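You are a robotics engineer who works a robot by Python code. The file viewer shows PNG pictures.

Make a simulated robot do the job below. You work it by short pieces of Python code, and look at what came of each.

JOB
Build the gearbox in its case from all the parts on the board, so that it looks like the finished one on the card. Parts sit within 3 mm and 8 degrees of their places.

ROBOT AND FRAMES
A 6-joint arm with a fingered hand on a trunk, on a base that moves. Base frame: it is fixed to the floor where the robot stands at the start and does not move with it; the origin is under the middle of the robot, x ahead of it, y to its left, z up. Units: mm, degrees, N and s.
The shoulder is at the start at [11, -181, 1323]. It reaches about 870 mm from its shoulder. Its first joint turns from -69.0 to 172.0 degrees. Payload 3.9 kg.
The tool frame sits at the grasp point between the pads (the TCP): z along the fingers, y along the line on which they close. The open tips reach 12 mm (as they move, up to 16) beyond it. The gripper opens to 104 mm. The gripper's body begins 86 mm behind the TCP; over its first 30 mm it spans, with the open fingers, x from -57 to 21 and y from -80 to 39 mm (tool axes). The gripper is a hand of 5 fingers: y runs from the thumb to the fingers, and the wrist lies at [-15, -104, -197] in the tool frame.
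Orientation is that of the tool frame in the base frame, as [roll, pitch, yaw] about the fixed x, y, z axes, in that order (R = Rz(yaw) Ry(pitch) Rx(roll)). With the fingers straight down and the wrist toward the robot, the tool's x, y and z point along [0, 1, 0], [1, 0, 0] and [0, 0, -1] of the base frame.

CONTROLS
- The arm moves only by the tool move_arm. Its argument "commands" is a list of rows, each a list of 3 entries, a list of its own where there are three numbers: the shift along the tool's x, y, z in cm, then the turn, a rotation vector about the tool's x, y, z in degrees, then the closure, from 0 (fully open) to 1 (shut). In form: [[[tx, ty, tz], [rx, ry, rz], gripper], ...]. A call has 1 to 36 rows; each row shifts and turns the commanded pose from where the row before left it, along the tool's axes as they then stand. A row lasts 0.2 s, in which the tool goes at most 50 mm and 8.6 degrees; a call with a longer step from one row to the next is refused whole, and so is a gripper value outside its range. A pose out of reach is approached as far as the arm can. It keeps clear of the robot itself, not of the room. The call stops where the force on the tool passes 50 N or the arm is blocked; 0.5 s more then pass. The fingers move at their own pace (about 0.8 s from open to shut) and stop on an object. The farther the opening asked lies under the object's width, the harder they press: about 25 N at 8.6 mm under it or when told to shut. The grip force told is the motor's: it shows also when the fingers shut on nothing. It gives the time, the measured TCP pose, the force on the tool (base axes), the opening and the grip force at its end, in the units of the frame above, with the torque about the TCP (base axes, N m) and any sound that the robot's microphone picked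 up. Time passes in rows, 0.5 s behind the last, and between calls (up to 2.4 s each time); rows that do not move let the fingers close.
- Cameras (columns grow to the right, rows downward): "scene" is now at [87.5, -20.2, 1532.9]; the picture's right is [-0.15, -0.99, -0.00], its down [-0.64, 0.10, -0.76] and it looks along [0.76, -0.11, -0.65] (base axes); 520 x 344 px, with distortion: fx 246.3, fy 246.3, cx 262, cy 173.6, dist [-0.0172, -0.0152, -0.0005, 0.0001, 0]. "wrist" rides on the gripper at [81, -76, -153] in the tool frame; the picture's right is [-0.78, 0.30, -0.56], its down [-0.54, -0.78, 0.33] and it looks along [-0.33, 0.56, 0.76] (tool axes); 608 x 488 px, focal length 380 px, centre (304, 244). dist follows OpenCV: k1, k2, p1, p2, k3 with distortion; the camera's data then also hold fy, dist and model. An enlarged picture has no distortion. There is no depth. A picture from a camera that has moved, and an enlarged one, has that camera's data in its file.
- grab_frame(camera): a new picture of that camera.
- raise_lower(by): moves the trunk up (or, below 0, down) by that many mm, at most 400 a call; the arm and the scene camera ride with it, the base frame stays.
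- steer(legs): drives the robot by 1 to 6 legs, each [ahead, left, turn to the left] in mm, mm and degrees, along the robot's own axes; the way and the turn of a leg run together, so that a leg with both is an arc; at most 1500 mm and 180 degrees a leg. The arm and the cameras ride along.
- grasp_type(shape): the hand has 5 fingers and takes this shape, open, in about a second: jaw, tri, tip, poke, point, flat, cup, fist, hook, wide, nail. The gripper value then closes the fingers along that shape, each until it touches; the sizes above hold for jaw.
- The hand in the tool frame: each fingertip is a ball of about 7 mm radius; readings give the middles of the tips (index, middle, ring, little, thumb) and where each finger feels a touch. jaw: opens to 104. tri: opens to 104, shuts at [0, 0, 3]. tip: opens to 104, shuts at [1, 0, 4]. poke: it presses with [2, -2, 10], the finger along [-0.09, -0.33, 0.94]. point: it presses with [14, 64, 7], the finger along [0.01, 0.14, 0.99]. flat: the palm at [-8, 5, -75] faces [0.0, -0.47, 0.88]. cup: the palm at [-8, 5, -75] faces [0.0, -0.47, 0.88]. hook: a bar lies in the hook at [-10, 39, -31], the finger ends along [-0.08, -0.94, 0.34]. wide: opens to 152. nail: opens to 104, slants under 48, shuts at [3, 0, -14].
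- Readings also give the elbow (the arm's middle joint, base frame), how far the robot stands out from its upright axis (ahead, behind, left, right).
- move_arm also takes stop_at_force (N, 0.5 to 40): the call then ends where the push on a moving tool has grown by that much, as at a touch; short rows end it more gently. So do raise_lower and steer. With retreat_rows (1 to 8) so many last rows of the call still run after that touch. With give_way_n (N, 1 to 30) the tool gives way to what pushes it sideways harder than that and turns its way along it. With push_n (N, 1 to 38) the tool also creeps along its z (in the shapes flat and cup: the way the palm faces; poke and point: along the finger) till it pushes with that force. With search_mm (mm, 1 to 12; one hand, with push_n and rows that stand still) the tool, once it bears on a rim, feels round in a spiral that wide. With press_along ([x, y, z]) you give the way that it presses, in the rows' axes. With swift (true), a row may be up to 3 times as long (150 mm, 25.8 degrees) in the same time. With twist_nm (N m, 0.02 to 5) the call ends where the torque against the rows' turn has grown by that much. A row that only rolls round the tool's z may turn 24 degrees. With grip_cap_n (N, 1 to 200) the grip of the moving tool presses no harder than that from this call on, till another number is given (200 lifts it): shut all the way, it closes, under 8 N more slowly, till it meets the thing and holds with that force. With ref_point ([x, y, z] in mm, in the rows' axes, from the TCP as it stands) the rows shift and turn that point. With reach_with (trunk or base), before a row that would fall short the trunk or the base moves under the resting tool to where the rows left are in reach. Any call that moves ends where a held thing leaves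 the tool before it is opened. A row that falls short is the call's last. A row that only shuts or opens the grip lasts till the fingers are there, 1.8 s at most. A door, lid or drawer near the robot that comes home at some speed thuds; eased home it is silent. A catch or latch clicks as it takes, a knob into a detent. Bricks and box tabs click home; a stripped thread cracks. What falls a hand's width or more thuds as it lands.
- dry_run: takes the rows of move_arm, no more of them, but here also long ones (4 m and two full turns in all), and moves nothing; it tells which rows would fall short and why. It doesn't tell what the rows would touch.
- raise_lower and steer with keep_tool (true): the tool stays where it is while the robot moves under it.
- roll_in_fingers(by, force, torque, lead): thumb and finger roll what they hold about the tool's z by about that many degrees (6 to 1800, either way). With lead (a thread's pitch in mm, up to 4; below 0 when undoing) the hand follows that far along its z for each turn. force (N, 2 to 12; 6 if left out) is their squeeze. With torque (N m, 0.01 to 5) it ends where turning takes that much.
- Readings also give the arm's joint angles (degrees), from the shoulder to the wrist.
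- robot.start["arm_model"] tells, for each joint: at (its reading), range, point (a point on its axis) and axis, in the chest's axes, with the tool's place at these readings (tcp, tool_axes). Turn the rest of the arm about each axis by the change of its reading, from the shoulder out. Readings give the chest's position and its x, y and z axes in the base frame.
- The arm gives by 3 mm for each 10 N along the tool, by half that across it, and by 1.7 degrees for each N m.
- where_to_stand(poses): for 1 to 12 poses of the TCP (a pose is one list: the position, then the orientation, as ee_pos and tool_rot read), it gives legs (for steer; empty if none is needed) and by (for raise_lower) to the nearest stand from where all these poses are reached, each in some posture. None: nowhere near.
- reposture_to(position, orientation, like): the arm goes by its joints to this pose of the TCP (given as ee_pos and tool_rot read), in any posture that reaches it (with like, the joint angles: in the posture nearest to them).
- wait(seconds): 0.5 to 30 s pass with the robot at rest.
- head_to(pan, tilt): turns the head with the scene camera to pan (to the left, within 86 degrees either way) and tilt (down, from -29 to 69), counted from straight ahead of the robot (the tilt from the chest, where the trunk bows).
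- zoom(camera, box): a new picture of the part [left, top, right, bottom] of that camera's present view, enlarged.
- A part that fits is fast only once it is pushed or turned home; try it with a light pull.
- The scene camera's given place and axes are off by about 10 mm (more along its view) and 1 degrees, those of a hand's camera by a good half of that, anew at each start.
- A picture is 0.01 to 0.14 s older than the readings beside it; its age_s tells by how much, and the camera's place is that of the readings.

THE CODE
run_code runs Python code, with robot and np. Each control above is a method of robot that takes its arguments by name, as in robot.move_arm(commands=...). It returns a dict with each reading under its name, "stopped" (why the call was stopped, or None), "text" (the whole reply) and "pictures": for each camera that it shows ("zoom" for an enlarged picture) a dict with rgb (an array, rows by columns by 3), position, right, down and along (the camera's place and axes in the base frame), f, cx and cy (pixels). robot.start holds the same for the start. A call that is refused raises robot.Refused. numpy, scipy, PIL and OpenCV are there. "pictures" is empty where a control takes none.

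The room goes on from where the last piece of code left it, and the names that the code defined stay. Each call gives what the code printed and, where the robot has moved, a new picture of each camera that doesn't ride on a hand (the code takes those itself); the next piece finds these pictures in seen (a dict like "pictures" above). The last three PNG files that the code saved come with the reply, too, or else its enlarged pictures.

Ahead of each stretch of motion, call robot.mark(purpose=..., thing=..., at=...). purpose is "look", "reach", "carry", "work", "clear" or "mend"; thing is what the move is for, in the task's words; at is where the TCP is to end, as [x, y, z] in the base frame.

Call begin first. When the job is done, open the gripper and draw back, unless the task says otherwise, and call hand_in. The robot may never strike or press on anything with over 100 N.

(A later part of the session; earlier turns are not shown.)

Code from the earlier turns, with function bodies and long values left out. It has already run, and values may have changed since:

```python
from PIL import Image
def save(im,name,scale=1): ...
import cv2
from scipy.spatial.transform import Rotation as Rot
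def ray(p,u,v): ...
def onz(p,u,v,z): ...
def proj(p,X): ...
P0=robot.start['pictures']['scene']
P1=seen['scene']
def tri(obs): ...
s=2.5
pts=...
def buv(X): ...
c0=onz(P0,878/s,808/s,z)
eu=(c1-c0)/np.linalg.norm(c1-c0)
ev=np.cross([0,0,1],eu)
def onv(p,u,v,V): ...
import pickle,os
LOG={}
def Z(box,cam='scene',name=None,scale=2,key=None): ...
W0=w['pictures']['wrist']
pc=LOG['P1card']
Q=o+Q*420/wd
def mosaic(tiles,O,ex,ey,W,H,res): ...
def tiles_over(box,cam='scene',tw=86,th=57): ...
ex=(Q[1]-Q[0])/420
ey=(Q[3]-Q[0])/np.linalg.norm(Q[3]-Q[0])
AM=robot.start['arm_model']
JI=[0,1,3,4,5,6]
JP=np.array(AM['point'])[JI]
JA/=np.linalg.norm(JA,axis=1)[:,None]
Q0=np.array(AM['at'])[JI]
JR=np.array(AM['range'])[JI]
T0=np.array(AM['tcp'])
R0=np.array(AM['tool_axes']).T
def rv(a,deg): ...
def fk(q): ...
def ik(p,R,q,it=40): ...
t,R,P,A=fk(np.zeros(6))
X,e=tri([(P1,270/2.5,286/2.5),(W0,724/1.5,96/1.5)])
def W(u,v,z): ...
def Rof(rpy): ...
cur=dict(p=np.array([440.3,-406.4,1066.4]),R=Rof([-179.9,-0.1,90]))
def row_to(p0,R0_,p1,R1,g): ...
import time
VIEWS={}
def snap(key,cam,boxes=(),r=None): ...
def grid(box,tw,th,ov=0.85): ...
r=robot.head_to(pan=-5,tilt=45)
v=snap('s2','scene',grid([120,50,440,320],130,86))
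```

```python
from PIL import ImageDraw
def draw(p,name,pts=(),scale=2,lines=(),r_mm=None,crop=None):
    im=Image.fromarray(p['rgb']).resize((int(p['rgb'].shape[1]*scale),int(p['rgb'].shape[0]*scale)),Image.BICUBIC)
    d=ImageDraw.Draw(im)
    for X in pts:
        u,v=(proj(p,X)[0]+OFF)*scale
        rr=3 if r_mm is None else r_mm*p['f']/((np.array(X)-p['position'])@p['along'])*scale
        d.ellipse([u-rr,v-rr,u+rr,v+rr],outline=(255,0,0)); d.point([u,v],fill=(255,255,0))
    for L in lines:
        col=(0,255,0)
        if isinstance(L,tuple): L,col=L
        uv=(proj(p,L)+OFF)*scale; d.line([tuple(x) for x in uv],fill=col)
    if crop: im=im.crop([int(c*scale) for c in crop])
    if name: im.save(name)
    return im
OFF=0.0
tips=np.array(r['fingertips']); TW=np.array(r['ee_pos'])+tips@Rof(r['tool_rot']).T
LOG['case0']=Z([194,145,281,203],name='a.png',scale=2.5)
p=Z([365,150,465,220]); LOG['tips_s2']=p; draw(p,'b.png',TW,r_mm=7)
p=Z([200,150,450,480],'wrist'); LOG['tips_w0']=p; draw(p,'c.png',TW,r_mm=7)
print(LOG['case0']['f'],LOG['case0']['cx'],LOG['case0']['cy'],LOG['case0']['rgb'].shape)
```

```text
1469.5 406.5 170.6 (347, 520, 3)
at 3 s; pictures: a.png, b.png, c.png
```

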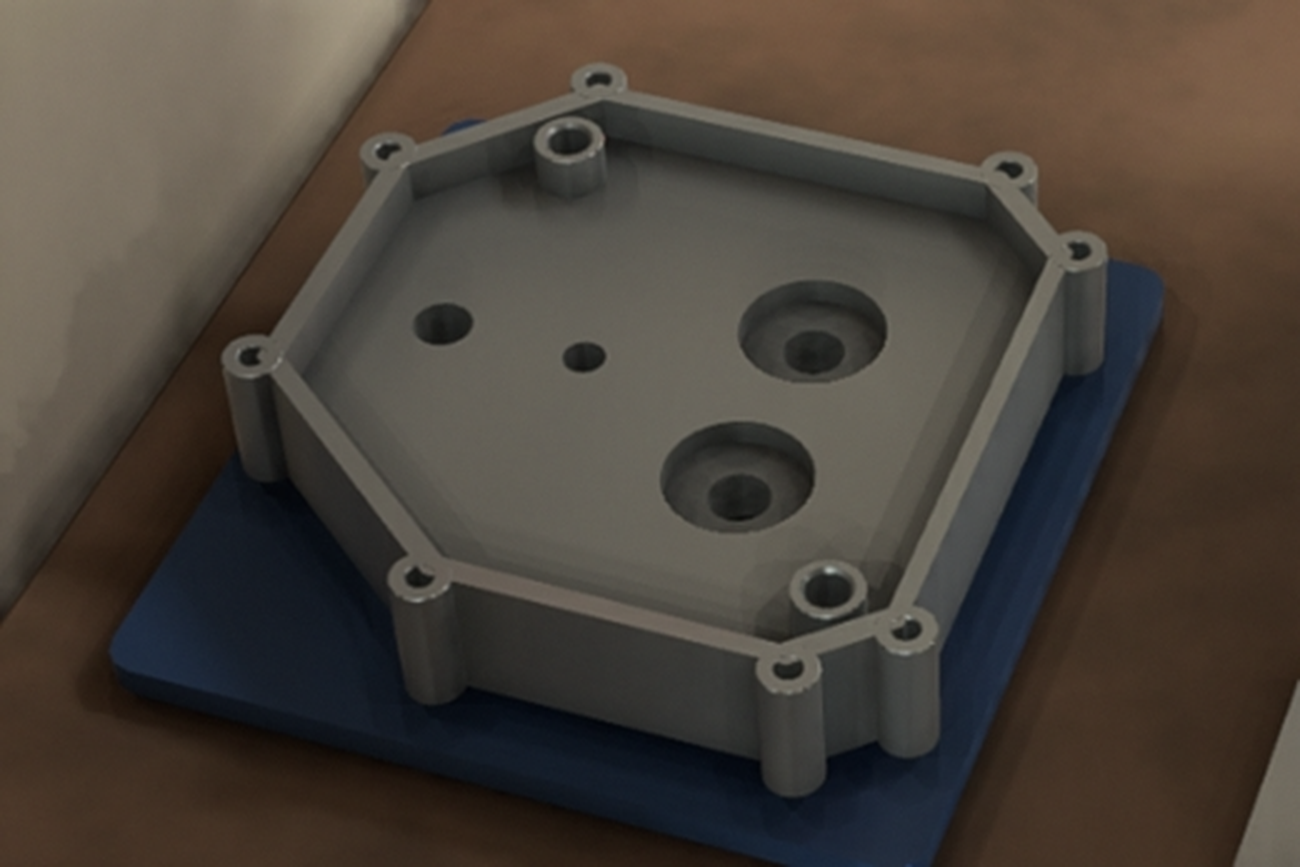

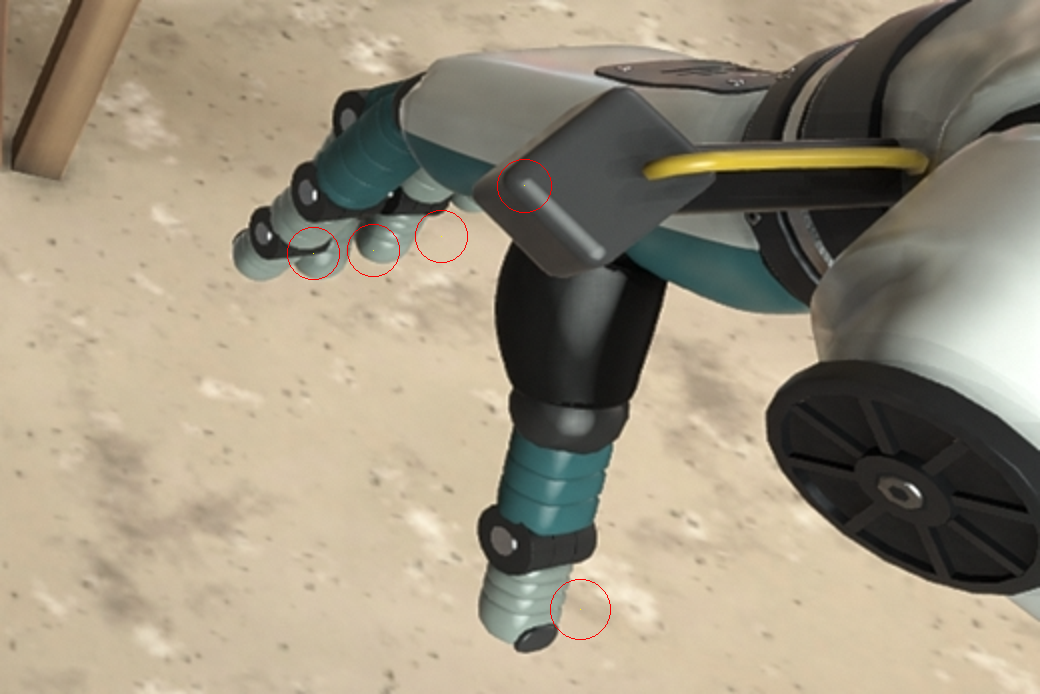

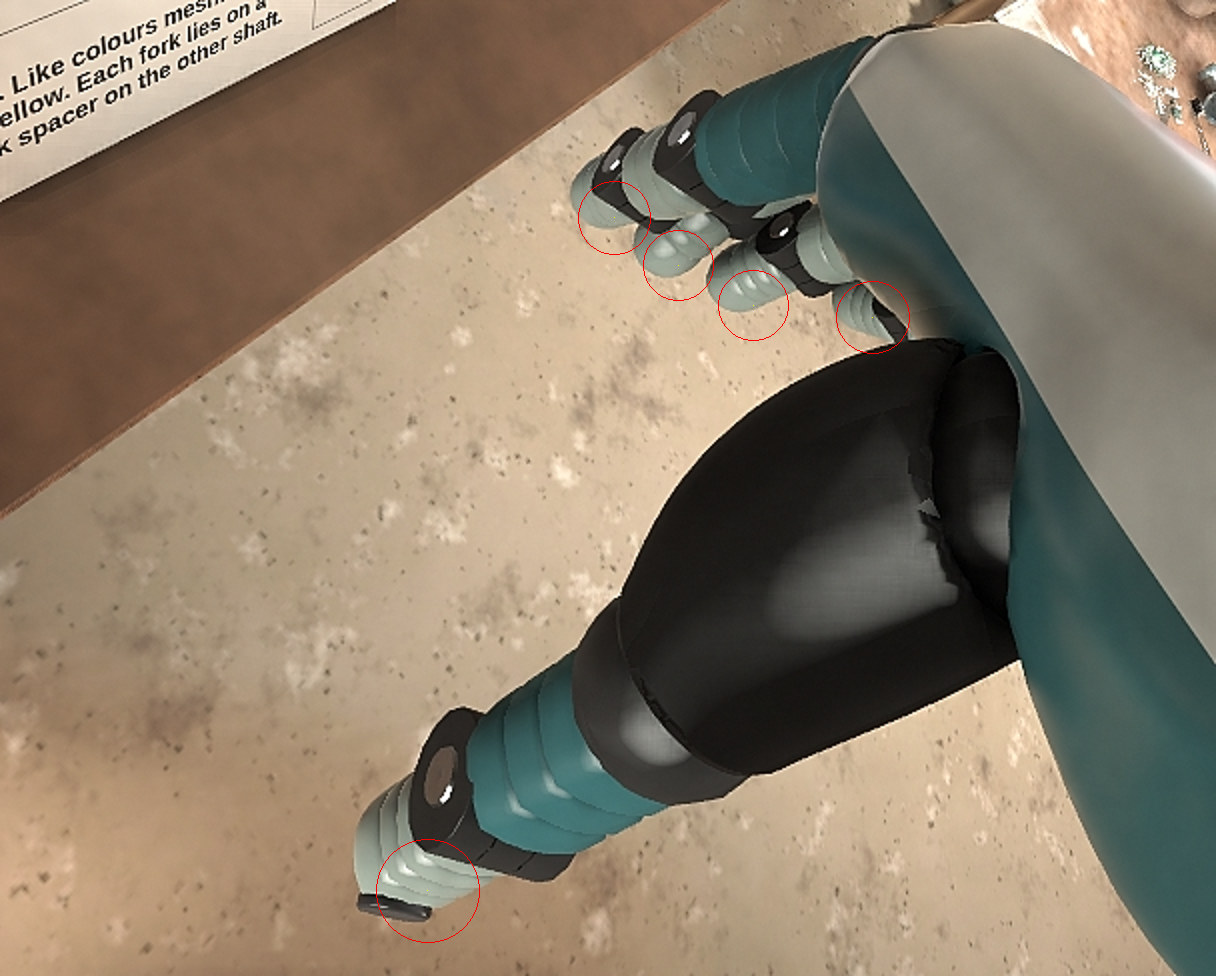

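```python
from scipy.optimize import least_squares
CAL={'scene':np.zeros(6),'wrist':np.zeros(6)}
def corr(p,c):
    """camera data corrected by mount error c=(rotvec deg, shift mm) in camera axes"""
    M=np.stack([p['right'],p['down'],p['along']],1); U,S,Vt=np.linalg.svd(M); M=U@Vt
    M2=M@Rot.from_rotvec(c[:3],degrees=True).as_matrix()
    q=dict(p); q['position']=np.array(p['position'])+M@c[3:]; q['right'],q['down'],q['along']=M2.T
    return q
sift=cv2.SIFT_create(6000,contrastThreshold=0.015)
def gray(im): 
    g=cv2.cvtColor(im,cv2.COLOR_RGB2GRAY); return cv2.createCLAHE(2.0,(8,8)).apply(g)
def match(a,b,ratio=0.8):
    ka,da=sift.detectAndCompute(gray(a),None); kb,db=sift.detectAndCompute(gray(b),None)
    if da is None or db is None or len(kb)<2: return np.zeros((0,2)),np.zeros((0,2))
    m=[x for x,y in cv2.BFMatcher().knnMatch(da,db,k=2) if x.distance<ratio*y.distance]
    return np.array([ka[x.queryIdx].pt for x in m]).reshape(-1,2),np.array([kb[x.trainIdx].pt for x in m]).reshape(-1,2)
def plane_match(va,vb,O,ex,ey,Wd,H,res,thr=2.5):
    a=mosaic(VIEWS[va]['tiles'],O,ex,ey,Wd,H,res); b=mosaic(VIEWS[vb]['tiles'],O,ex,ey,Wd,H,res)
    pa,pb=match(a,b)
    if len(pa)<8: return [],a,b
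    Hm,inl=cv2.findHomography(pa,pb,cv2.RANSAC,thr); inl=inl.ravel()>0
    out=[]
    for x,y in zip(pa[inl],pb[inl]):
        o=[]
        for vk,xy in ((va,x),(vb,y)):
            X=O+xy[0]/res*ex+xy[1]/res*ey; f=VIEWS[vk]['full']; D=X-f['position']
            o.append((vk,np.array([D@f['right'],D@f['down']])/(D@f['along'])))
        out.append(o)
    return out,a,b
fl=(np.array([300.,-300,0]),np.array([1.,0,0]),np.array([0,-1.,0]),1400,900,0.8)
TR=[]
for va,vb in (('s2','w0'),('s1','w0'),('s1','s2')):
    m,a,b=plane_match(va,vb,*fl); print(va,vb,'floor',len(m)); TR+=[('floor',x) for x in m]
    if va=='s2': save(np.hstack([a,b]),'a.png',0.5)
    m,a,b=plane_match(va,vb,Q[0],ex,ey,430,330,2.5); print(va,vb,'card',len(m)); TR+=[('free',x) for x in m]
```

```text
s2 w0 floor 529
s2 w0 card 88
s1 w0 floor 516
s1 w0 card 187
s1 s2 floor 362
s1 s2 card 700
at 3 s; pictures: a.png
```

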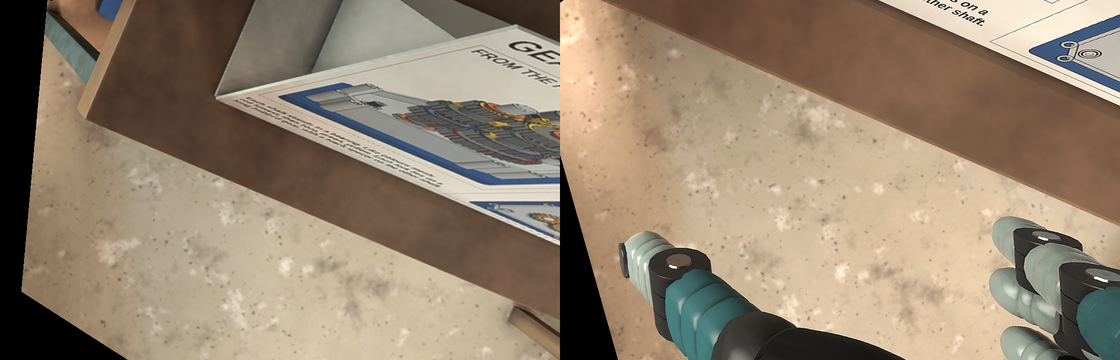

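```python
def camRM(vk,cal):
    v=VIEWS[vk]; q=corr(v['full'],cal[v['cam']]); return np.stack([q['right'],q['down'],q['along']],1),q['position']
def pack(TR):
    keys=sorted({o[0] for k,t in TR for o in t})
    ia=np.array([keys.index(t[0][0]) for k,t in TR]); ib=np.array([keys.index(t[1][0]) for k,t in TR])
    xa=np.array([np.r_[t[0][1],1] for k,t in TR]); xb=np.array([np.r_[t[1][1],1] for k,t in TR])
    return keys,ia,ib,xa,xb,np.array([k=='floor' for k,t in TR])
def pair_res(PK,cams):
    keys,ia,ib,xa,xb,isf=PK
    Ms=np.array([cams[k][0] for k in keys]);Os=np.array([cams[k][1] for k in keys])
    da=np.einsum('nij,nj->ni',Ms[ia],xa);db=np.einsum('nij,nj->ni',Ms[ib],xb)
    da/=np.linalg.norm(da,axis=1)[:,None];db/=np.linalg.norm(db,axis=1)[:,None]
    oa,ob=Os[ia],Os[ib]; B=ob-oa
    n=np.cross(B,da+db); n/=np.linalg.norm(n,axis=1)[:,None]
    epi=np.sum((da-db)*n,1)
    Xa=oa+da*(-oa[:,2]/da[:,2])[:,None]; e=Xa-ob; e/=np.linalg.norm(e,axis=1)[:,None]
    dep=np.sum((e-db)*np.cross(n,db),1)*isf
    return epi*1000,dep*1000   # mrad
TR2=[(('free' if {t[0][0],t[1][0]}=={'s1','s2'} else k),t) for k,t in TR]
PK=pack(TR2)
TIPOBS=[('tips_s2','scene',0,(259,255)),('tips_s2','scene',1,(319,254)),('tips_s2','scene',2,(381,240)),('tips_s2','scene',4,(518,612)),
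        ('tips_w0','wrist',0,(603,196)),('tips_w0','wrist',1,(668,244)),('tips_w0','wrist',2,(741,278)),('tips_w0','wrist',4,(403,862))]
def res(x):
    cal={'scene':x[:6],'wrist':x[6:]}
    e,d=pair_res(PK,{k:camRM(k,cal) for k in PK[0]})
    t=[]
    for key,cam,i,uv in TIPOBS:
        o,dd=ray(corr(LOG[key],cal[cam]),uv[0]/2,uv[1]/2); t+=list(np.cross(TW[i]-o,dd)/0.7)
    return np.r_[e/1.5,d/1.5,t,x/np.array([1,1,1,10,10,12,.6,.6,.6,6,6,6])]
so=least_squares(res,np.zeros(12),loss='soft_l1'); print(so.x.round(2),np.median(np.abs(so.fun)),so.fun[-36:-12].round(1))
print(np.sqrt(np.diag(np.linalg.inv(so.jac.T@so.jac))).round(2))
CAL={'scene':so.x[:6],'wrist':so.x[6:]}
C=lambda p,cam='scene':corr(p,CAL[cam])
for n,a,b in [('cardBR',(760,300),(471,180)),('boardFL',(783,262),(510,192))]:
    X,e=tri([(C(pc),a[0]/2.5,a[1]/2.5),(C(W0,'wrist'),b[0]/1.5,b[1]/1.5)]); print(n,X.round(),e)
X,e=tri([(C(P1),270/2.5,286/2.5),(C(W0,'wrist'),724/1.5,96/1.5)]); print(X.round(),e)
for n,(a,b) in pts.items():
    print(n,*[np.round(x) if i==0 else x for i,x in enumerate(tri([(C(P0),a[0]/s,a[1]/s),(C(P1),b[0]/s,b[1]/s)]))])
```

```text
[-0.32  0.63 -0.28  8.34 -2.29  4.88 -0.02  0.32 -0.64  1.44  4.75  1.68] 0.047894952755958425 [-0.2 -0.1 -0.1  0.1  0.5 -0.4  1.3  0.3  0.9 -0.2 -0.4  0.2 -0.5  0.4
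 -0.6 -0.6 -0.  -0.5  0.4 -1.1  1.2 -0.1  0.2 -0.1]
[0.02 0.02 0.02 0.18 0.34 0.4  0.02 0.02 0.03 0.31 0.29 0.46]
cardBR [ 788. -422.  884.] [[0.0, 0.1], [0.1, -0.1]]
boardFL [ 814. -462.  881.] [[-0.1, -0.6], [-0.8, 0.3]]
[1402. -761.  885.] [[-0.1, 0.1], [0.4, 0.2]]
corner [ 266. -280.  871.] [[-0.4, 1.5], [-0.5, -1.4]]
cardtopL [ 450. -114. 1150.] [[0.1, -0.3], [0.1, 0.4]]
cardtopR [ 840. -281. 1144.] [[0.0, -0.1], [0.0, 0.1]]
cardbotL [ 397. -254.  890.] [[-0.1, 0.1], [-0.0, -0.2]]
cardbackL [472. -79. 886.] [[0.1, -0.1], [0.0, 0.2]]
boardFR [ 830. -468.  872.] [[-0.2, 0.6], [-0.2, -0.6]]
boardBL [953. -82. 906.] [[-0.0, 0.0], [-0.0, -0.0]]
farcorner [1413. -767.  881.] [[-0.0, 0.1], [-0.1, -0.2]]
at 3 s; pictures: none, as the robot has not moved
```

```python
ZT=882.
p=C(P0)
c0=onz(p,878/s,808/s,ZT); c1=onz(p,868/s,261/s,ZT)
eu=(c1-c0)/np.linalg.norm(c1-c0); ev=np.cross([0,0,1],eu); TH=np.degrees(np.arctan2(eu[1],eu[0])); print(c0,eu,TH)
for n,uv in dict(back=(370,675),far=(868,261),farback=(650,238),cardbotL=(810,680),cardbackL=(643,643),cardbotR=(827,440),plate1=(474,545),plate2=(612,575),plate3=(648,467),boardBL=(606,386),boardFL=(843,424),boardFR=(850,288),boardBR=(672,263)).items():
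    print(n,buv(onz(p,uv[0]/s,uv[1]/s,ZT)))
for V in (555,570):
    X=onv(p,55/s,178/s,V); print('shelf',V,buv(X), buv(onz(p,378/s,205/s,X[2])), buv(onz(p,722/s,0/s,X[2])),'bracket', buv(onv(p,322/s,288/s,V)))
print('card top',buv(np.array([450,-114,1150])),buv(np.array([840,-281,1144])),'robot',buv(np.zeros(3)))
p=C(LOG['case0'])
for n,uv in dict(seatL=(738,477),seatR=(812,331),rod=(584,357),drum=(443,324)).items():
    print(n,buv(onz(p,uv[0]/2.5,uv[1]/2.5,ZT+38)))
for n,uv in dict(dF=(828,588),dB=(569,138),r1=(788,668),r2=(906,627),r3=(1078,250),r4=(1009,168),r5=(599,78),r6=(388,150),r7=(250,355),r8=(420,576)).items():
    print(n,buv(onz(p,uv[0]/2.5,uv[1]/2.5,ZT+50)))
print([buv(onz(p,u/2.5,v/2.5,ZT+8)) for u,v in [(793,775),(910,737),(436,685)]])
```

```text
[ 265.61123126 -277.52068205  882.        ] [ 0.91975015 -0.39250434  0.        ] -23.11041660603078
back [ -2. 549. 882.]
far [1247.    0.  882.]
farback [1237.  549.  882.]
cardbotL [116.  72. 882.]
cardbackL [114. 264. 882.]
cardbotR [537.  71. 882.]
plate1 [197. 521. 882.]
plate2 [197. 328. 882.]
plate3 [403. 334. 882.]
boardBL [586. 461. 882.]
boardFL [586.  47. 882.]
boardFR [1088.   41.  882.]
boardBR [1107.  461.  882.]
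shelf 555 [ -16.  555. 1428.] [ -14.  353. 1428.] [ 933.  351. 1428.] bracket [ 139.  555. 1283.]
shelf 570 [  -7.  570. 1424.] [  -5.  361. 1424.] [ 978.  359. 1424.] bracket [ 154.  570. 1274.]
card top [ 105.  223. 1150.] [ 530.  222. 1144.] robot [-353.  151.    0.]
seatL [265. 395. 920.]
seatR [315. 396. 920.]
rod [290. 443. 920.]
drum [290. 479. 920.]
dF [230. 361. 932.]
dB [348. 470. 932.]
r1 [206. 361. 932.]
r2 [224. 341. 932.]
r3 [349. 341. 932.]
r4 [371. 365. 932.]
r5 [371. 472. 932.]
r6 [330. 510. 932.]
r7 [256. 511. 932.]
r8 [205. 445. 932.]
[array([210., 363., 890.]), array([228., 342., 890.]), array([209., 448., 890.])]
at 3 s; pictures: none, as the robot has not moved
```

```python
def Rz(a): return rv(np.array([0,0,1.]),a)
RD=Rof([180,0,90])   # fingers down, wrist toward -x
_t,_R,_P,_A=fk(Q0)
def arm_spheres(q):
    t,R,P,A=fk(q)
    fa=-A[3] if (P[4]-P[3])@A[3]<0 else A[3]
    j5=P[3]+fa*((P[4]-P[3])@fa); a5=(P[4]-j5)/np.linalg.norm(P[4]-j5); a6=(P[5]-P[4])/np.linalg.norm(P[5]-P[4])
    S=[]
    def seg(a,b,r,n): 
        for k in np.linspace(0,1,n): S.append(np.r_[a+(b-a)*k,r])
    seg(P[1],P[2],58,6); seg(P[2],P[3],58,3); seg(P[3],j5,45,7); seg(j5-a5*10,P[4],50,3); seg(P[4]-a6*15,P[5],48,3)
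    for x,y,z,r_ in [(-15,-50,-125,42),(-15,-20,-100,42),(-15,15,-80,42),(81,-76,-153,12),(89,-89,-171,26),(0,-50,-70,25),(-15,45,-40,38)]:
        S.append(np.r_[t+R@[x,y,z],r_])
    return np.array(S)
def box_d(X,lo,hi): return np.linalg.norm(np.maximum(np.maximum(lo-X,X-hi),0),axis=1)
def card_d(X):
    a=np.array([71,882.]);b=np.array([223,1150.]);c=np.array([264,882.])
    def sd(a,b):
        Y=X[:,1:]-a;d=b-a;t=np.clip(Y@d/(d@d),0,1);return np.linalg.norm(Y-t[:,None]*d,axis=1)
    d2=np.minimum(sd(a,b),sd(np.array([215,1100.]),c)); du=np.maximum(np.maximum(108-X[:,0],X[:,0]-538),0)
    return np.hypot(d2,du)
def clear(S):
    X=S[:,:3]
    return dict(card=(card_d(X)-S[:,3]).min(),wall=(552-X[:,1]-S[:,3]).min(),shelf=(box_d(X,np.array([-20,350,1400]),np.array([1300,560,1700]))-S[:,3]).min(),
                brk=(box_d(X,np.array([120,520,1270]),np.array([160,560,1420]))-S[:,3]).min())
def solve(stand,dz,tgt,yaw,seed=None):
    """stand=(u,v,heading) in bench frame, tgt=(u,v,z), yaw = direction of tool y in the bench frame"""
    Rb=Rz(stand[2]); cp=np.array([stand[0],stand[1],0])+Rb@[-28,-4.5,1320.6+dz]
    p=Rb.T@(np.array(tgt)-cp); R=Rb.T@Rz(yaw)@RD
    q,e,P=ik(p,R,Q0 if seed is None else seed)
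    if e>1: return None
    S=arm_spheres(q); S[:,:3]=S[:,:3]@Rb.T+cp
    return q,clear(S),S
t0=time.time()
best=[]
for u in (350,500,650):
  for h in (120,150,180):
    rowb=[]
    for tgt in [(265,395,928),(290,479,1010)]:
        b=(-999,)
        for yaw in range(60,240,20):
            for seed in (Q0,[-40,100,60,0,30,0],[60,30,60,0,-30,0]):
                o=solve((u,-300,h),32,tgt,yaw,seed)
                if o and min(o[1].values())>b[0]: b=(round(min(o[1].values())),yaw,o[0].round().tolist())
        rowb.append(b)
    print(u,h,rowb)
print(time.time()-t0)
```

```text
350 120 [(-37, 100, [38.0, 1.0, 58.0, -12.0, -61.0, 22.0]), (-7, 80, [62.0, 4.0, 26.0, -22.0, -59.0, 44.0])]
350 150 [(-36, 200, [28.0, 50.0, 49.0, 79.0, -84.0, -82.0]), (6, 160, [23.0, 60.0, 59.0, 77.0, -67.0, -40.0])]
350 180 [(25, 220, [-39.0, 79.0, 33.0, 156.0, -78.0, -122.0]), (-999,)]
500 120 [(-999,), (-999,)]
500 150 [(-37, 120, [25.0, 26.0, 70.0, 10.0, -63.0, 24.0]), (6, 160, [56.0, 38.0, 34.0, 46.0, -68.0, -45.0])]
500 180 [(56, 200, [-23.0, 79.0, 49.0, 139.0, -56.0, -86.0]), (8, 180, [-24.0, 86.0, 34.0, 145.0, -59.0, -75.0])]
650 120 [(-999,), (-999,)]
650 150 [(-999,), (-999,)]
650 180 [(-26, 180, [19.0, 59.0, 44.0, 81.0, -56.0, -48.0]), (6, 160, [31.0, 64.0, 35.0, 70.0, -57.0, -33.0])]
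4.084303140640259
at 3 s; pictures: none, as the robot has not moved
```

```python
TG=[(265,395,925),(315,396,925),(315,396,1045),(290,479,1050),(348,470,940),(230,361,940)]
out=[]
for dz in (32,0,-60):
 for v in (150,245):
  for h in (0,20,40,60,80):
    for yaw in (-20,0,20,40,60,80):
        cl=[];qs=[];seed=None
        for tgt in TG:
            o=solve((-310,v,h),dz,tgt,yaw,seed)
            if o is None: cl=None;break
            seed=o[0];cl.append(o[1]);qs.append(o[0])
        if cl:
            qs=np.array(qs); m=np.minimum(qs-JR[:,0],JR[:,1]-qs).min()
            out.append((round(min(min(c.values()) for c in cl)),dz,v,h,yaw,round(m),{k:round(min(c[k] for c in cl)) for k in cl[0]},qs[0].round().tolist()))
out.sort(key=lambda x:-x[0])
for o in out[:25]: print(o)
```

```text
(-6, 32, 150, 40, 20, 9, {'card': 19, 'wall': -6, 'shelf': 93, 'brk': 8}, [28.0, -10.0, 72.0, -24.0, -66.0, 25.0])
(-6, 32, 245, 40, 20, 15, {'card': 29, 'wall': -6, 'shelf': 93, 'brk': -1}, [17.0, -1.0, 90.0, -14.0, -72.0, 20.0])
(-6, 0, 150, 40, 20, 8, {'card': 21, 'wall': -6, 'shelf': 93, 'brk': 7}, [29.0, -11.0, 76.0, -24.0, -72.0, 23.0])
(-6, 0, 245, 40, 20, 15, {'card': 24, 'wall': -6, 'shelf': 93, 'brk': -2}, [19.0, -1.0, 94.0, -13.0, -78.0, 19.0])
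(-6, -60, 150, 40, 20, 8, {'card': 15, 'wall': -6, 'shelf': 93, 'brk': 5}, [33.0, -12.0, 82.0, -24.0, -81.0, 20.0])
(-6, -60, 245, 40, 20, 14, {'card': 15, 'wall': -6, 'shelf': 93, 'brk': -4}, [23.0, -2.0, 100.0, -13.0, -88.0, 17.0])
(-8, 32, 245, 40, 40, 20, {'card': -8, 'wall': 18, 'shelf': 93, 'brk': 20}, [17.0, 4.0, 93.0, 4.0, -73.0, 0.0])
(-8, 0, 245, 40, 40, 20, {'card': -8, 'wall': 18, 'shelf': 93, 'brk': 20}, [19.0, 5.0, 97.0, 5.0, -78.0, 1.0])
(-9, 0, 150, 40, 40, 12, {'card': -9, 'wall': 18, 'shelf': 93, 'brk': 23}, [29.0, -6.0, 80.0, -7.0, -72.0, 1.0])
(-10, 32, 150, 40, 40, 12, {'card': -10, 'wall': 18, 'shelf': 93, 'brk': 24}, [28.0, -6.0, 76.0, -6.0, -67.0, 2.0])
(-10, -60, 150, 40, 40, 12, {'card': -10, 'wall': 18, 'shelf': 93, 'brk': 23}, [33.0, -7.0, 86.0, -7.0, -82.0, 1.0])
(-16, -60, 245, 20, 60, 2, {'card': -16, 'wall': 4, 'shelf': 85, 'brk': 47}, [37.0, -15.0, 81.0, 8.0, -88.0, -32.0])
(-17, -60, 245, 40, 40, 14, {'card': -17, 'wall': 18, 'shelf': 93, 'brk': 20}, [23.0, 5.0, 103.0, 5.0, -88.0, 1.0])
(-35, 32, 150, 60, 20, 24, {'card': -35, 'wall': -6, 'shelf': 93, 'brk': 15}, [13.0, 13.0, 91.0, -10.0, -76.0, 40.0])
(-35, 0, 245, 40, 60, 21, {'card': -35, 'wall': 4, 'shelf': 91, 'brk': 50}, [20.0, 11.0, 96.0, 23.0, -80.0, -17.0])
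(-37, 32, 245, 60, 20, 20, {'card': -37, 'wall': -6, 'shelf': 93, 'brk': 19}, [-4.0, 28.0, 106.0, 2.0, -76.0, 49.0])
(-38, -60, 150, 40, 60, 16, {'card': -38, 'wall': 4, 'shelf': 93, 'brk': 50}, [34.0, -1.0, 86.0, 11.0, -85.0, -17.0])
(-39, 0, 150, 60, 20, 19, {'card': -39, 'wall': -6, 'shelf': 93, 'brk': 13}, [15.0, 14.0, 96.0, -9.0, -82.0, 39.0])
(-39, 0, 245, 60, 20, 15, {'card': -39, 'wall': -6, 'shelf': 93, 'brk': 18}, [-3.0, 32.0, 111.0, 5.0, -81.0, 50.0])
(-39, -60, 150, 60, 20, 11, {'card': -39, 'wall': -6, 'shelf': 93, 'brk': 10}, [19.0, 16.0, 102.0, -7.0, -92.0, 37.0])
(-41, 32, 150, 60, 40, 29, {'card': -41, 'wall': 18, 'shelf': 93, 'brk': 32}, [11.0, 20.0, 95.0, 7.0, -71.0, 22.0])
(-42, 32, 150, 60, 0, 18, {'card': -4, 'wall': -42, 'shelf': 93, 'brk': 2}, [18.0, 9.0, 85.0, -23.0, -83.0, 58.0])
(-42, 32, 245, 40, 0, 12, {'card': 52, 'wall': -42, 'shelf': 93, 'brk': -4}, [20.0, -6.0, 84.0, -29.0, -75.0, 41.0])
(-42, 32, 245, 60, 0, 14, {'card': -32, 'wall': -42, 'shelf': 93, 'brk': 1}, [2.0, 21.0, 102.0, -11.0, -86.0, 62.0])
(-42, 0, 150, 60, 0, 14, {'card': -9, 'wall': -42, 'shelf': 93, 'brk': 1}, [19.0, 9.0, 89.0, -22.0, -88.0, 55.0])
at 3 s; pictures: none, as the robot has not moved
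```

```python
def evalset(stand,dz,yaw,TG):
    cl=[];qs=[];seed=[20,0,85,-15,-72,25]
    for tgt in TG:
        o=solve(stand,dz,tgt,yaw,seed)
        if o is None: return None
        seed=o[0];cl.append(o[1]);qs.append(o[0])
    qs=np.array(qs); m=np.minimum(qs-JR[:,0],JR[:,1]-qs).min()
    return round(min(min(c.values()) for c in cl)),round(m),{k:round(min(c[k] for c in cl)) for k in cl[0]},qs[0].round().tolist()
for nm,TG in dict(seats=[(265,395,925),(315,396,925),(265,396,1045),(315,396,1045)],rod=[(290,443,1000),(290,443,1050)],drum=[(290,479,1000),(290,479,1040)],dB=[(348,470,940),(348,470,980)],dF=[(230,361,940),(230,361,980)]).items():
    out=[]
    for dz in (32,0):
     for u in (-310,-380):
      for v in (180,250):
       for h in (20,30,40,50):
        for yaw in (-20,-10,0,10,20,30,40):
            o=evalset((u,v,h),dz,yaw,TG)
            if o and o[1]>=6: out.append((o[0],dz,u,v,h,yaw)+o[1:])
    out.sort(key=lambda x:-x[0]); print(nm)
    for o in out[:6]: print('  ',o)
```

```text
seats
   (58, 32, -380, 250, 20, 20, 6, {'card': 58, 'wall': 77, 'shelf': 98, 'brk': 63}, [41.0, -15.0, 51.0, -18.0, -56.0, 11.0])
   (53, 32, -380, 250, 30, 20, 16, {'card': 53, 'wall': 77, 'shelf': 98, 'brk': 63}, [34.0, -6.0, 64.0, -13.0, -62.0, 14.0])
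   (51, 32, -310, 250, 30, 20, 9, {'card': 51, 'wall': 77, 'shelf': 98, 'brk': 63}, [23.0, -12.0, 81.0, -19.0, -68.0, 12.0])
   (51, 0, -380, 250, 20, 30, 7, {'card': 51, 'wall': 97, 'shelf': 100, 'brk': 78}, [41.0, -14.0, 58.0, -9.0, -63.0, -3.0])
   (51, 0, -380, 250, 30, 20, 16, {'card': 51, 'wall': 77, 'shelf': 98, 'brk': 63}, [35.0, -6.0, 69.0, -13.0, -68.0, 13.0])
   (50, 0, -310, 250, 30, 20, 8, {'card': 50, 'wall': 77, 'shelf': 98, 'brk': 63}, [24.0, -13.0, 85.0, -19.0, -73.0, 11.0])
rod
   (53, 32, -380, 180, 30, 40, 13, {'card': 55, 'wall': 54, 'shelf': 93, 'brk': 53}, [57.0, -10.0, 38.0, -4.0, -58.0, -2.0])
   (52, 0, -380, 180, 30, 40, 12, {'card': 52, 'wall': 54, 'shelf': 93, 'brk': 53}, [58.0, -10.0, 43.0, -4.0, -64.0, -3.0])
   (51, 32, -310, 180, 30, 40, 6, {'card': 51, 'wall': 54, 'shelf': 93, 'brk': 52}, [42.0, -16.0, 64.0, -11.0, -70.0, -3.0])
   (51, 0, -310, 180, 30, 40, 6, {'card': 51, 'wall': 54, 'shelf': 93, 'brk': 52}, [44.0, -17.0, 67.0, -11.0, -75.0, -3.0])
   (50, 32, -310, 250, 30, 40, 12, {'card': 65, 'wall': 54, 'shelf': 93, 'brk': 50}, [35.0, -11.0, 79.0, -5.0, -77.0, -7.0])
   (50, 32, -380, 250, 30, 40, 18, {'card': 66, 'wall': 54, 'shelf': 93, 'brk': 50}, [47.0, -5.0, 59.0, 2.0, -69.0, -8.0])
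drum
   (18, 32, -310, 180, 40, 40, 14, {'card': 57, 'wall': 18, 'shelf': 103, 'brk': 26}, [41.0, -9.0, 68.0, -9.0, -72.0, 4.0])
   (18, 32, -310, 180, 50, 40, 26, {'card': 40, 'wall': 18, 'shelf': 103, 'brk': 31}, [34.0, 3.0, 79.0, -3.0, -77.0, 9.0])
   (18, 32, -310, 250, 30, 40, 9, {'card': 88, 'wall': 18, 'shelf': 103, 'brk': 20}, [38.0, -14.0, 72.0, -8.0, -74.0, -5.0])
   (18, 32, -310, 250, 40, 40, 20, {'card': 71, 'wall': 18, 'shelf': 103, 'brk': 24}, [33.0, -3.0, 83.0, -2.0, -79.0, 0.0])
   (18, 32, -310, 250, 50, 40, 27, {'card': 33, 'wall': 18, 'shelf': 103, 'brk': 32}, [25.0, 11.0, 93.0, 5.0, -82.0, 10.0])
   (18, 32, -380, 180, 40, 40, 20, {'card': 62, 'wall': 18, 'shelf': 103, 'brk': 25}, [53.0, -3.0, 45.0, -3.0, -61.0, 2.0])
dB
   (27, 32, -310, 250, 20, 40, 6, {'card': 52, 'wall': 27, 'shelf': 135, 'brk': 86}, [60.0, -16.0, 19.0, -4.0, -43.0, -7.0])
   (27, 32, -310, 250, 30, 40, 15, {'card': 45, 'wall': 27, 'shelf': 163, 'brk': 86}, [47.0, -7.0, 47.0, -1.0, -57.0, -6.0])
   (27, 32, -310, 250, 40, 40, 26, {'card': 36, 'wall': 27, 'shelf': 163, 'brk': 88}, [38.0, 3.0, 62.0, 4.0, -63.0, -2.0])
   (27, 32, -380, 180, 50, 40, 13, {'card': 32, 'wall': 27, 'shelf': 133, 'brk': 88}, [62.0, 11.0, 15.0, 7.0, -41.0, -2.0])
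   (27, 32, -380, 250, 40, 40, 24, {'card': 52, 'wall': 27, 'shelf': 141, 'brk': 86}, [58.0, 7.0, 26.0, 9.0, -47.0, -8.0])
   (27, 32, -380, 250, 50, 40, 41, {'card': 31, 'wall': 27, 'shelf': 163, 'brk': 88}, [43.0, 18.0, 51.0, 15.0, -58.0, -2.0])
dF
   (64, 32, -310, 250, 40, 0, 17, {'card': 64, 'wall': 76, 'shelf': 163, 'brk': 112}, [12.0, -6.0, 98.0, -28.0, -81.0, 37.0])
   (64, 0, -380, 250, 50, 0, 20, {'card': 64, 'wall': 76, 'shelf': 163, 'brk': 112}, [14.0, 17.0, 99.0, -11.0, -88.0, 48.0])
   (63, 32, -310, 180, 40, 0, 9, {'card': 63, 'wall': 76, 'shelf': 163, 'brk': 112}, [19.0, -13.0, 86.0, -36.0, -77.0, 40.0])
   (63, 32, -310, 180, 50, 0, 21, {'card': 63, 'wall': 76, 'shelf': 163, 'brk': 112}, [14.0, -2.0, 95.0, -29.0, -84.0, 47.0])
   (63, 32, -310, 250, 50, 0, 21, {'card': 63, 'wall': 76, 'shelf': 163, 'brk': 112}, [5.0, 7.0, 106.0, -20.0, -87.0, 48.0])
   (63, 32, -380, 180, 30, 0, 7, {'card': 63, 'wall': 76, 'shelf': 163, 'brk': 112}, [34.0, -15.0, 62.0, -35.0, -68.0, 40.0])
at 3 s; pictures: none, as the robot has not moved
```

```python
p=C(LOG['P1board'])
for n,uv,h in [('brg1',(322,383),18),('brg2',(648,248),18),('shaftIn',(240,712),8),('shaftOut',(243,622),8),('rod',(243,552),8),('drum',(250,490),8),('fork',(348,622),8),('washer1',(748,231),10),('washer2',(810,145),10),('spacer1',(285,279),14),('spacer2',(709,172),14),('yel',(752,282),18)]:
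    print(n,buv(onz(p,uv[0]/2.5,uv[1]/2.5,ZT+h)))
def stand_of(r):
    x,y,h=r['robot x, y, heading']; X=np.array([x,y,0])-c0; return np.array([X@eu,X@ev,h-TH])
def leg_between(a,b):
    d=(Rz(-a[2])@np.r_[np.array(b[:2])-a[:2],0])[:2]; th=np.radians(b[2]-a[2])
    if abs(th)>1e-6:
        V=np.array([[np.sin(th),-(1-np.cos(th))],[1-np.cos(th),np.sin(th)]])/th; d=np.linalg.solve(V,d)
    return [float(round(d[0],1)),float(round(d[1],1)),float(round(np.degrees(th),2))]
def roll(a,leg,k):
    th=np.radians(leg[2])*k; d=np.array(leg[:2])*k
    if abs(th)>1e-6: d=np.array([[np.sin(th),-(1-np.cos(th))],[1-np.cos(th),np.sin(th)]])/th@d
    return np.r_[np.array(a[:2])+(Rz(a[2])@np.r_[d,0])[:2],a[2]+np.degrees(th)]
def check_path(way,q,dz=0,held=30):
    way=[np.array(w,float) for w in way]; legs=[leg_between(a,b) for a,b in zip(way,way[1:])]
    S0=arm_spheres(q); t,R,_,_=fk(q)
    S0=np.vstack([S0,np.r_[t+R@[0,0,0],45],np.r_[t+R@[0,55,0],15],np.r_[t+R@[0,-55,0],15],np.r_[t+R@[0,0,held],25]])
    worst={}
    for a,leg in zip(way,legs):
        for k in np.linspace(0,1,25):
            st=roll(a,leg,k); Rb=Rz(st[2]); cp=np.r_[st[:2],0]+Rb@[-28,-4.5,1320.6+dz]
            S=S0.copy(); S[:,:3]=S[:,:3]@Rb.T+cp; c=clear(S)
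            c['base']=box_d(np.array([[st[0],st[1],0]]),np.array([0,0,-1]),np.array([1250,550,1]))[0]-284
            c['basewall']=552-st[1]-284
            c['top']=(box_d(S[:,:3],np.array([0,0,0]),np.array([1250,550,915]))-S[:,3]).min()
            c['shafts']=(box_d(S[:,:3],np.array([600,380,0]),np.array([880,460,1030]))-S[:,3]).min()
            c['vmin']=(S[:,1]-S[:,3]).min()
            for kk,x in c.items(): worst[kk]=min(worst.get(kk,1e9),round(x))
    return legs,worst
st=stand_of(r); print(st)
qn=np.array(r['joint angles'])[JI]
print(check_path([st,(-170,-330,35),(640,-335,100)],qn))
print(check_path([st,(-200,-300,30),(620,-335,90)],qn))
```

```text
brg1 [899. 371. 900.]
brg2 [951. 186. 900.]
shaftIn [615. 413. 890.]
shaftOut [691. 413. 890.]
rod [757. 414. 890.]
drum [819. 411. 890.]
fork [658. 368. 890.]
washer1 [949. 127. 892.]
washer2 [1055.   66.  892.]
spacer1 [1061.  391.  896.]
spacer2 [1047.  135.  896.]
yel [862. 135. 900.]
[-354.17074064  150.15722435   22.61041661]
([[-70.1, -510.5, 12.39], [322.4, -792.1, 65.0]], {'card': 153, 'wall': 297, 'shelf': 257, 'brk': 498, 'base': 7, 'basewall': 118, 'top': 100, 'shafts': 160, 'vmin': -778})
([[-61.3, -472.2, 7.39], [397.6, -762.0, 60.0]], {'card': 153, 'wall': 362, 'shelf': 297, 'brk': 498, 'base': 10, 'basewall': 118, 'top': 100, 'shafts': 248, 'vmin': -781})
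at 3 s; pictures: none, as the robot has not moved
```

```python
for mid in [(-260,-290,30),(-280,-270,30),(-270,-300,35)]:
    print(check_path([st,mid,(800,-335,100)],qn))
legs,wc=check_path([st,(-270,-290,30),(800,-335,100)],qn); print(legs,wc)
assert wc['base']>35
robot.mark(purpose='reach',thing='first bearing on the board',at=[float(x) for x in W(1123,174,1066)])
r=robot.steer(legs=legs); print(r['text']); print(stand_of(r))
```

```text
([[-110.7, -436.6, 7.39], [433.7, -1043.4, 70.0]], {'card': 153, 'wall': 297, 'shelf': 257, 'brk': 498, 'base': 38, 'basewall': 118, 'top': 100, 'shafts': 265, 'vmin': -794})
([[-119.8, -409.8, 7.39], [423.4, -1071.7, 70.0]], {'card': 153, 'wall': 297, 'shelf': 257, 'brk': 498, 'base': 46, 'basewall': 118, 'top': 100, 'shafts': 265, 'vmin': -780})
([[-143.4, -435.9, 12.39], [398.1, -1057.8, 65.0]], {'card': 153, 'wall': 297, 'shelf': 257, 'brk': 498, 'base': 49, 'basewall': 118, 'top': 100, 'shafts': 265, 'vmin': -769})
[[-119.7, -432.2, 7.39], [438.2, -1053.0, 70.0]] {'card': 153, 'wall': 297, 'shelf': 257, 'brk': 498, 'base': 43, 'basewall': 118, 'top': 100, 'shafts': 265, 'vmin': -795}
time_s: 12.6
ee_pos: [1363.8, -499.4, 1064.3]
tool_rot: [-179.9, -0.2, 169.5]
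wrist_force: [0.7, 0.4, 0.1]
torque: [-0.01, 0.0, 0.02]
gripper_width: 103.5
grasp_force: 0.2
shape: jaw
fingertips: [[6.2, 58.2, 3.1], [-11.1, 58.6, 3.8], [-28.5, 58.7, 0.1], [-42.1, 57.2, -19.2], [-0.3, -60.1, 2.0]]
joint angles: [-3.4, 72.0, 0.0, 122.7, 52.7, -65.2, 34.5]
elbow: [1374.6, -914.1, 1219.0]
trunk travel left (down, up): [-425.0, 32.0]
robot x, y, heading: [884.0, -857.1, 79.4]
stands out: [517.0, 307.0, 284.0, 580.0]
chest position: [884.9, -887.4, 1321.6]
chest axes: [[0.1838, 0.983, -0.0048], [-0.9829, 0.1838, 0.0061], [0.0069, 0.0036, 1.0]]
head pan, tilt: [-5.1, 45.1]
cut short: leg 2
[ 796.25056122 -290.34789279  102.51041661]
at 13 s; pictures: scene
```

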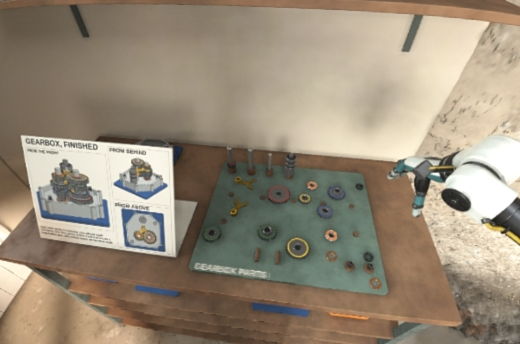

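```python
print({k:v for k,v in r.items() if k in('stopped','cut short','sound')},list(r.keys()))
R_s3=r
v=snap('s3','scene',grid([10,125,470,330],130,86))
v=snap('w3','wrist',grid([0,0,608,488],203,163))
save(VIEWS['w3']['full']['rgb'],'c.png',1.5)
TB=tiles_over([180,140,395,300]); LOG['TB3']=TB
def topview(tiles,u0,u1,v0,v1,z,res,cam='scene'):
    return mosaic([C(t,cam) for t in tiles],W(u0,v1,z),eu,-ev,u1-u0,v1-v0,res)
M=topview(TB,560,1130,20,620,ZT+12,2.4); save(M,'a.png')
```

```text
{'stopped': None, 'cut short': 'leg 2'} ['stopped', 'text', 'time_s', 'ee_pos', 'tool_rot', 'wrist_force', 'torque', 'gripper_width', 'grasp_force', 'shape', 'fingertips', 'joint angles', 'elbow', 'trunk travel left (down, up)', 'robot x, y, heading', 'stands out', 'chest position', 'chest axes', 'head pan, tilt', 'cut short', 'pictures']
at 13 s; pictures: c.png, a.png
```

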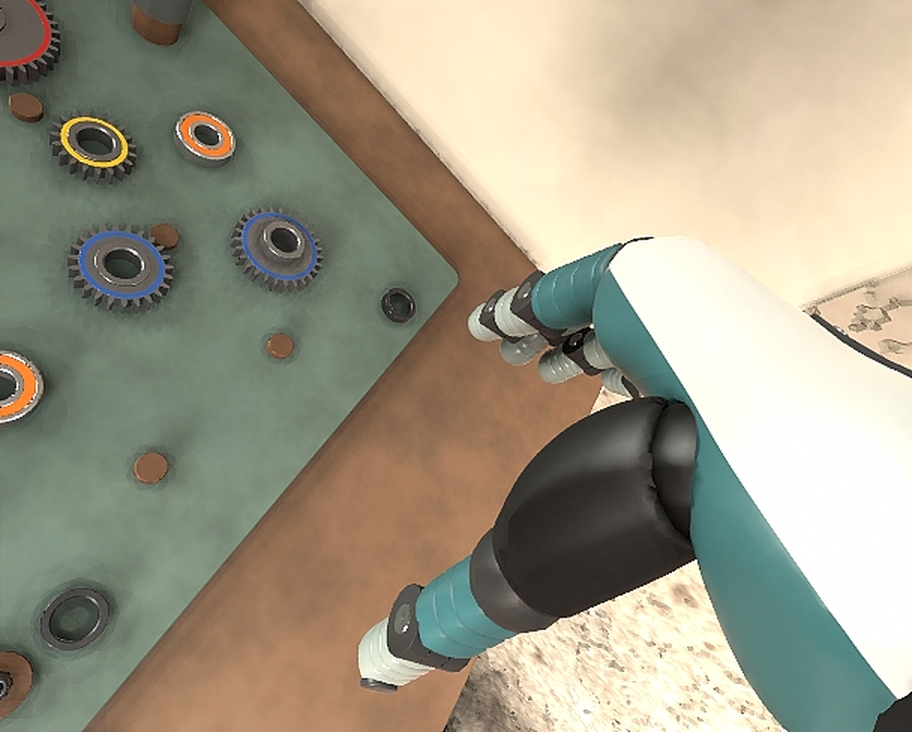

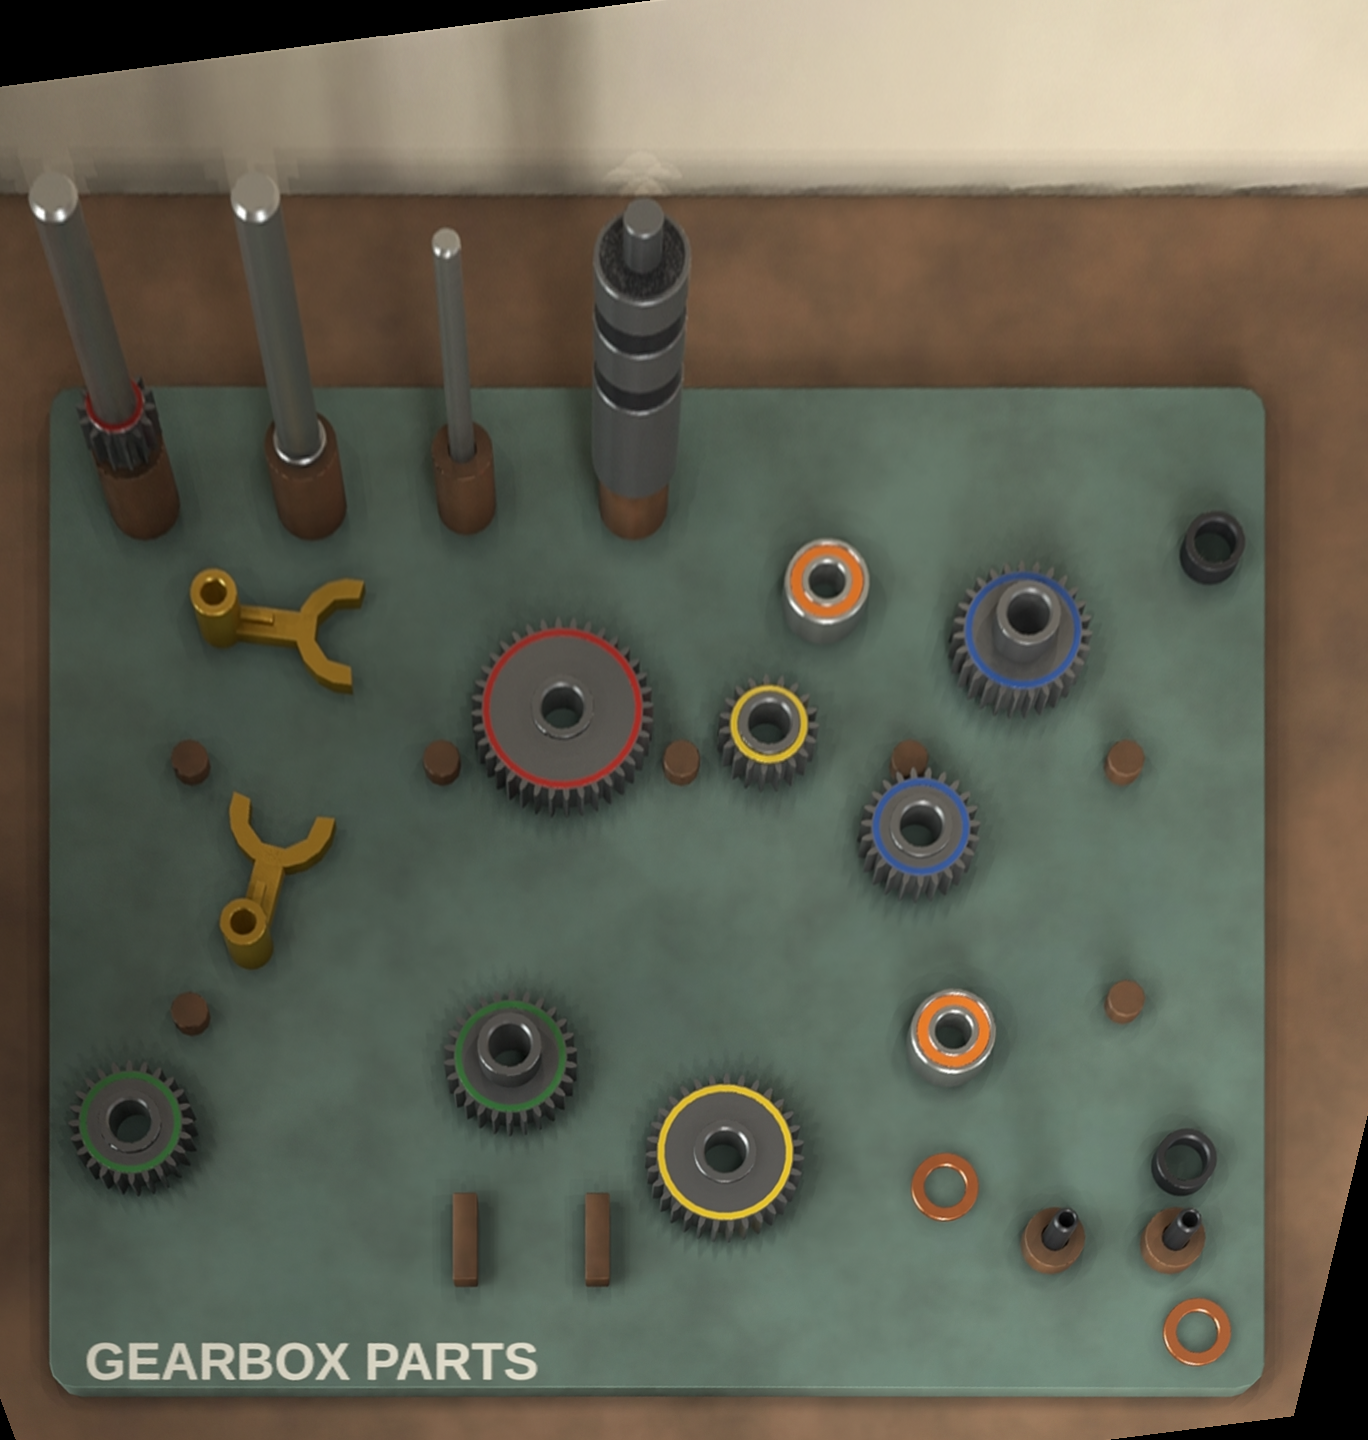

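```python
pickle.dump(VIEWS,open('views.pkl','wb'))
VIEWS['s3']['tiles']+=TB
Qc=np.array([W(110,223,1149),W(533,223,1149),W(533,71,884),W(110,71,884)]); exc=eu; eyc=(Qc[3]-Qc[0])/np.linalg.norm(Qc[3]-Qc[0])
TR3=[]
for va in ('s1','s2','w0'):
    m,a,b=plane_match(va,'s3',Qc[0]-exc*15-eyc*15,exc,eyc,450,335,2.2); print(va,'card',len(m)); TR3+=[('free',x) for x in m]
def plane_match_epi(va,vb,O,ex,ey,Wd,H,res,thr=6):
    a=mosaic(VIEWS[va]['tiles'],O,ex,ey,Wd,H,res); b=mosaic(VIEWS[vb]['tiles'],O,ex,ey,Wd,H,res)
    pa,pb=match(a,b,0.75); out=[]
    for x,y in zip(pa,pb):
        if np.linalg.norm(x-y)>40*res: continue
        o=[]
        for vk,xy in ((va,x),(vb,y)):
            X=O+xy[0]/res*ex+xy[1]/res*ey; f=VIEWS[vk]['full']; D=X-f['position']
            o.append((vk,np.array([D@f['right'],D@f['down']])/(D@f['along'])))
        out.append(o)
    if not out: return out
    pk=pack([('free',o) for o in out]); e,_=pair_res(pk,{k:camRM(k,CAL) for k in pk[0]})
    return [o for o,x in zip(out,e) if abs(x)<thr]
for va,vb in (('s3','w3'),('s1','s3'),('s2','s3')):
    m=plane_match_epi(va,vb,W(570,480,895),eu,-ev,540,460,2.0); print(va,vb,'board',len(m)); TR3+=[('free',x) for x in m]
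PK=pack(TR2+TR3)
def res(x):
    cal={'scene':x[:6],'wrist':x[6:12]}
    cams={k:camRM(k,cal) for k in PK[0]}
    for k in cams:
        if k.endswith('3'):
            Rb=Rz(x[14]); c=np.array([884,-857,0.]); cams[k]=(Rb@cams[k][0],Rb@(cams[k][1]-c)+c+[x[12],x[13],0])
    e,d=pair_res(PK,cams)
    t=[]
    for key,cam,i,uv in TIPOBS:
        o,dd=ray(corr(LOG[key],cal[cam]),uv[0]/2,uv[1]/2); t+=list(np.cross(TW[i]-o,dd)/0.7)
    return np.r_[e/0.7,d/1.0,t,x/np.array([1,1,1,10,10,12,.6,.6,.6,6,6,6,BS,BS,BS/10])]
for BS in (10,0.01):
    so=least_squares(res,np.r_[CAL['scene'],CAL['wrist'],0,0,0],loss='cauchy'); print(so.x.round(2),so.cost,np.median(np.abs(so.fun[len(TR2):len(TR2)+len(TR3)])))
    print(np.sqrt(np.diag(np.linalg.inv(so.jac.T@so.jac))).round(2))
```

```text
s1 card 814
s2 card 357
w0 card 230
s3 w3 board 19
s1 s3 board 18
s2 s3 board 41
[-0.33  0.61 -0.29  8.41 -2.4   5.07 -0.01  0.31 -0.65  1.49  4.76  1.84
  0.02  0.23  0.01] 309.08577025470447 0.18172699249982155
[0.01 0.02 0.02 0.1  0.32 0.27 0.02 0.01 0.02 0.29 0.29 0.32 0.66 0.68
 0.01]
[-0.33  0.62 -0.28  8.41 -2.44  5.06 -0.02  0.31 -0.64  1.56  4.78  1.88
 -0.    0.    0.  ] 309.40494869084176 0.1835183686842256
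[0.01 0.01 0.   0.08 0.27 0.26 0.01 0.01 0.01 0.19 0.17 0.29 0.01 0.01
 0.  ]
at 13 s; pictures: none, as the robot has not moved
```

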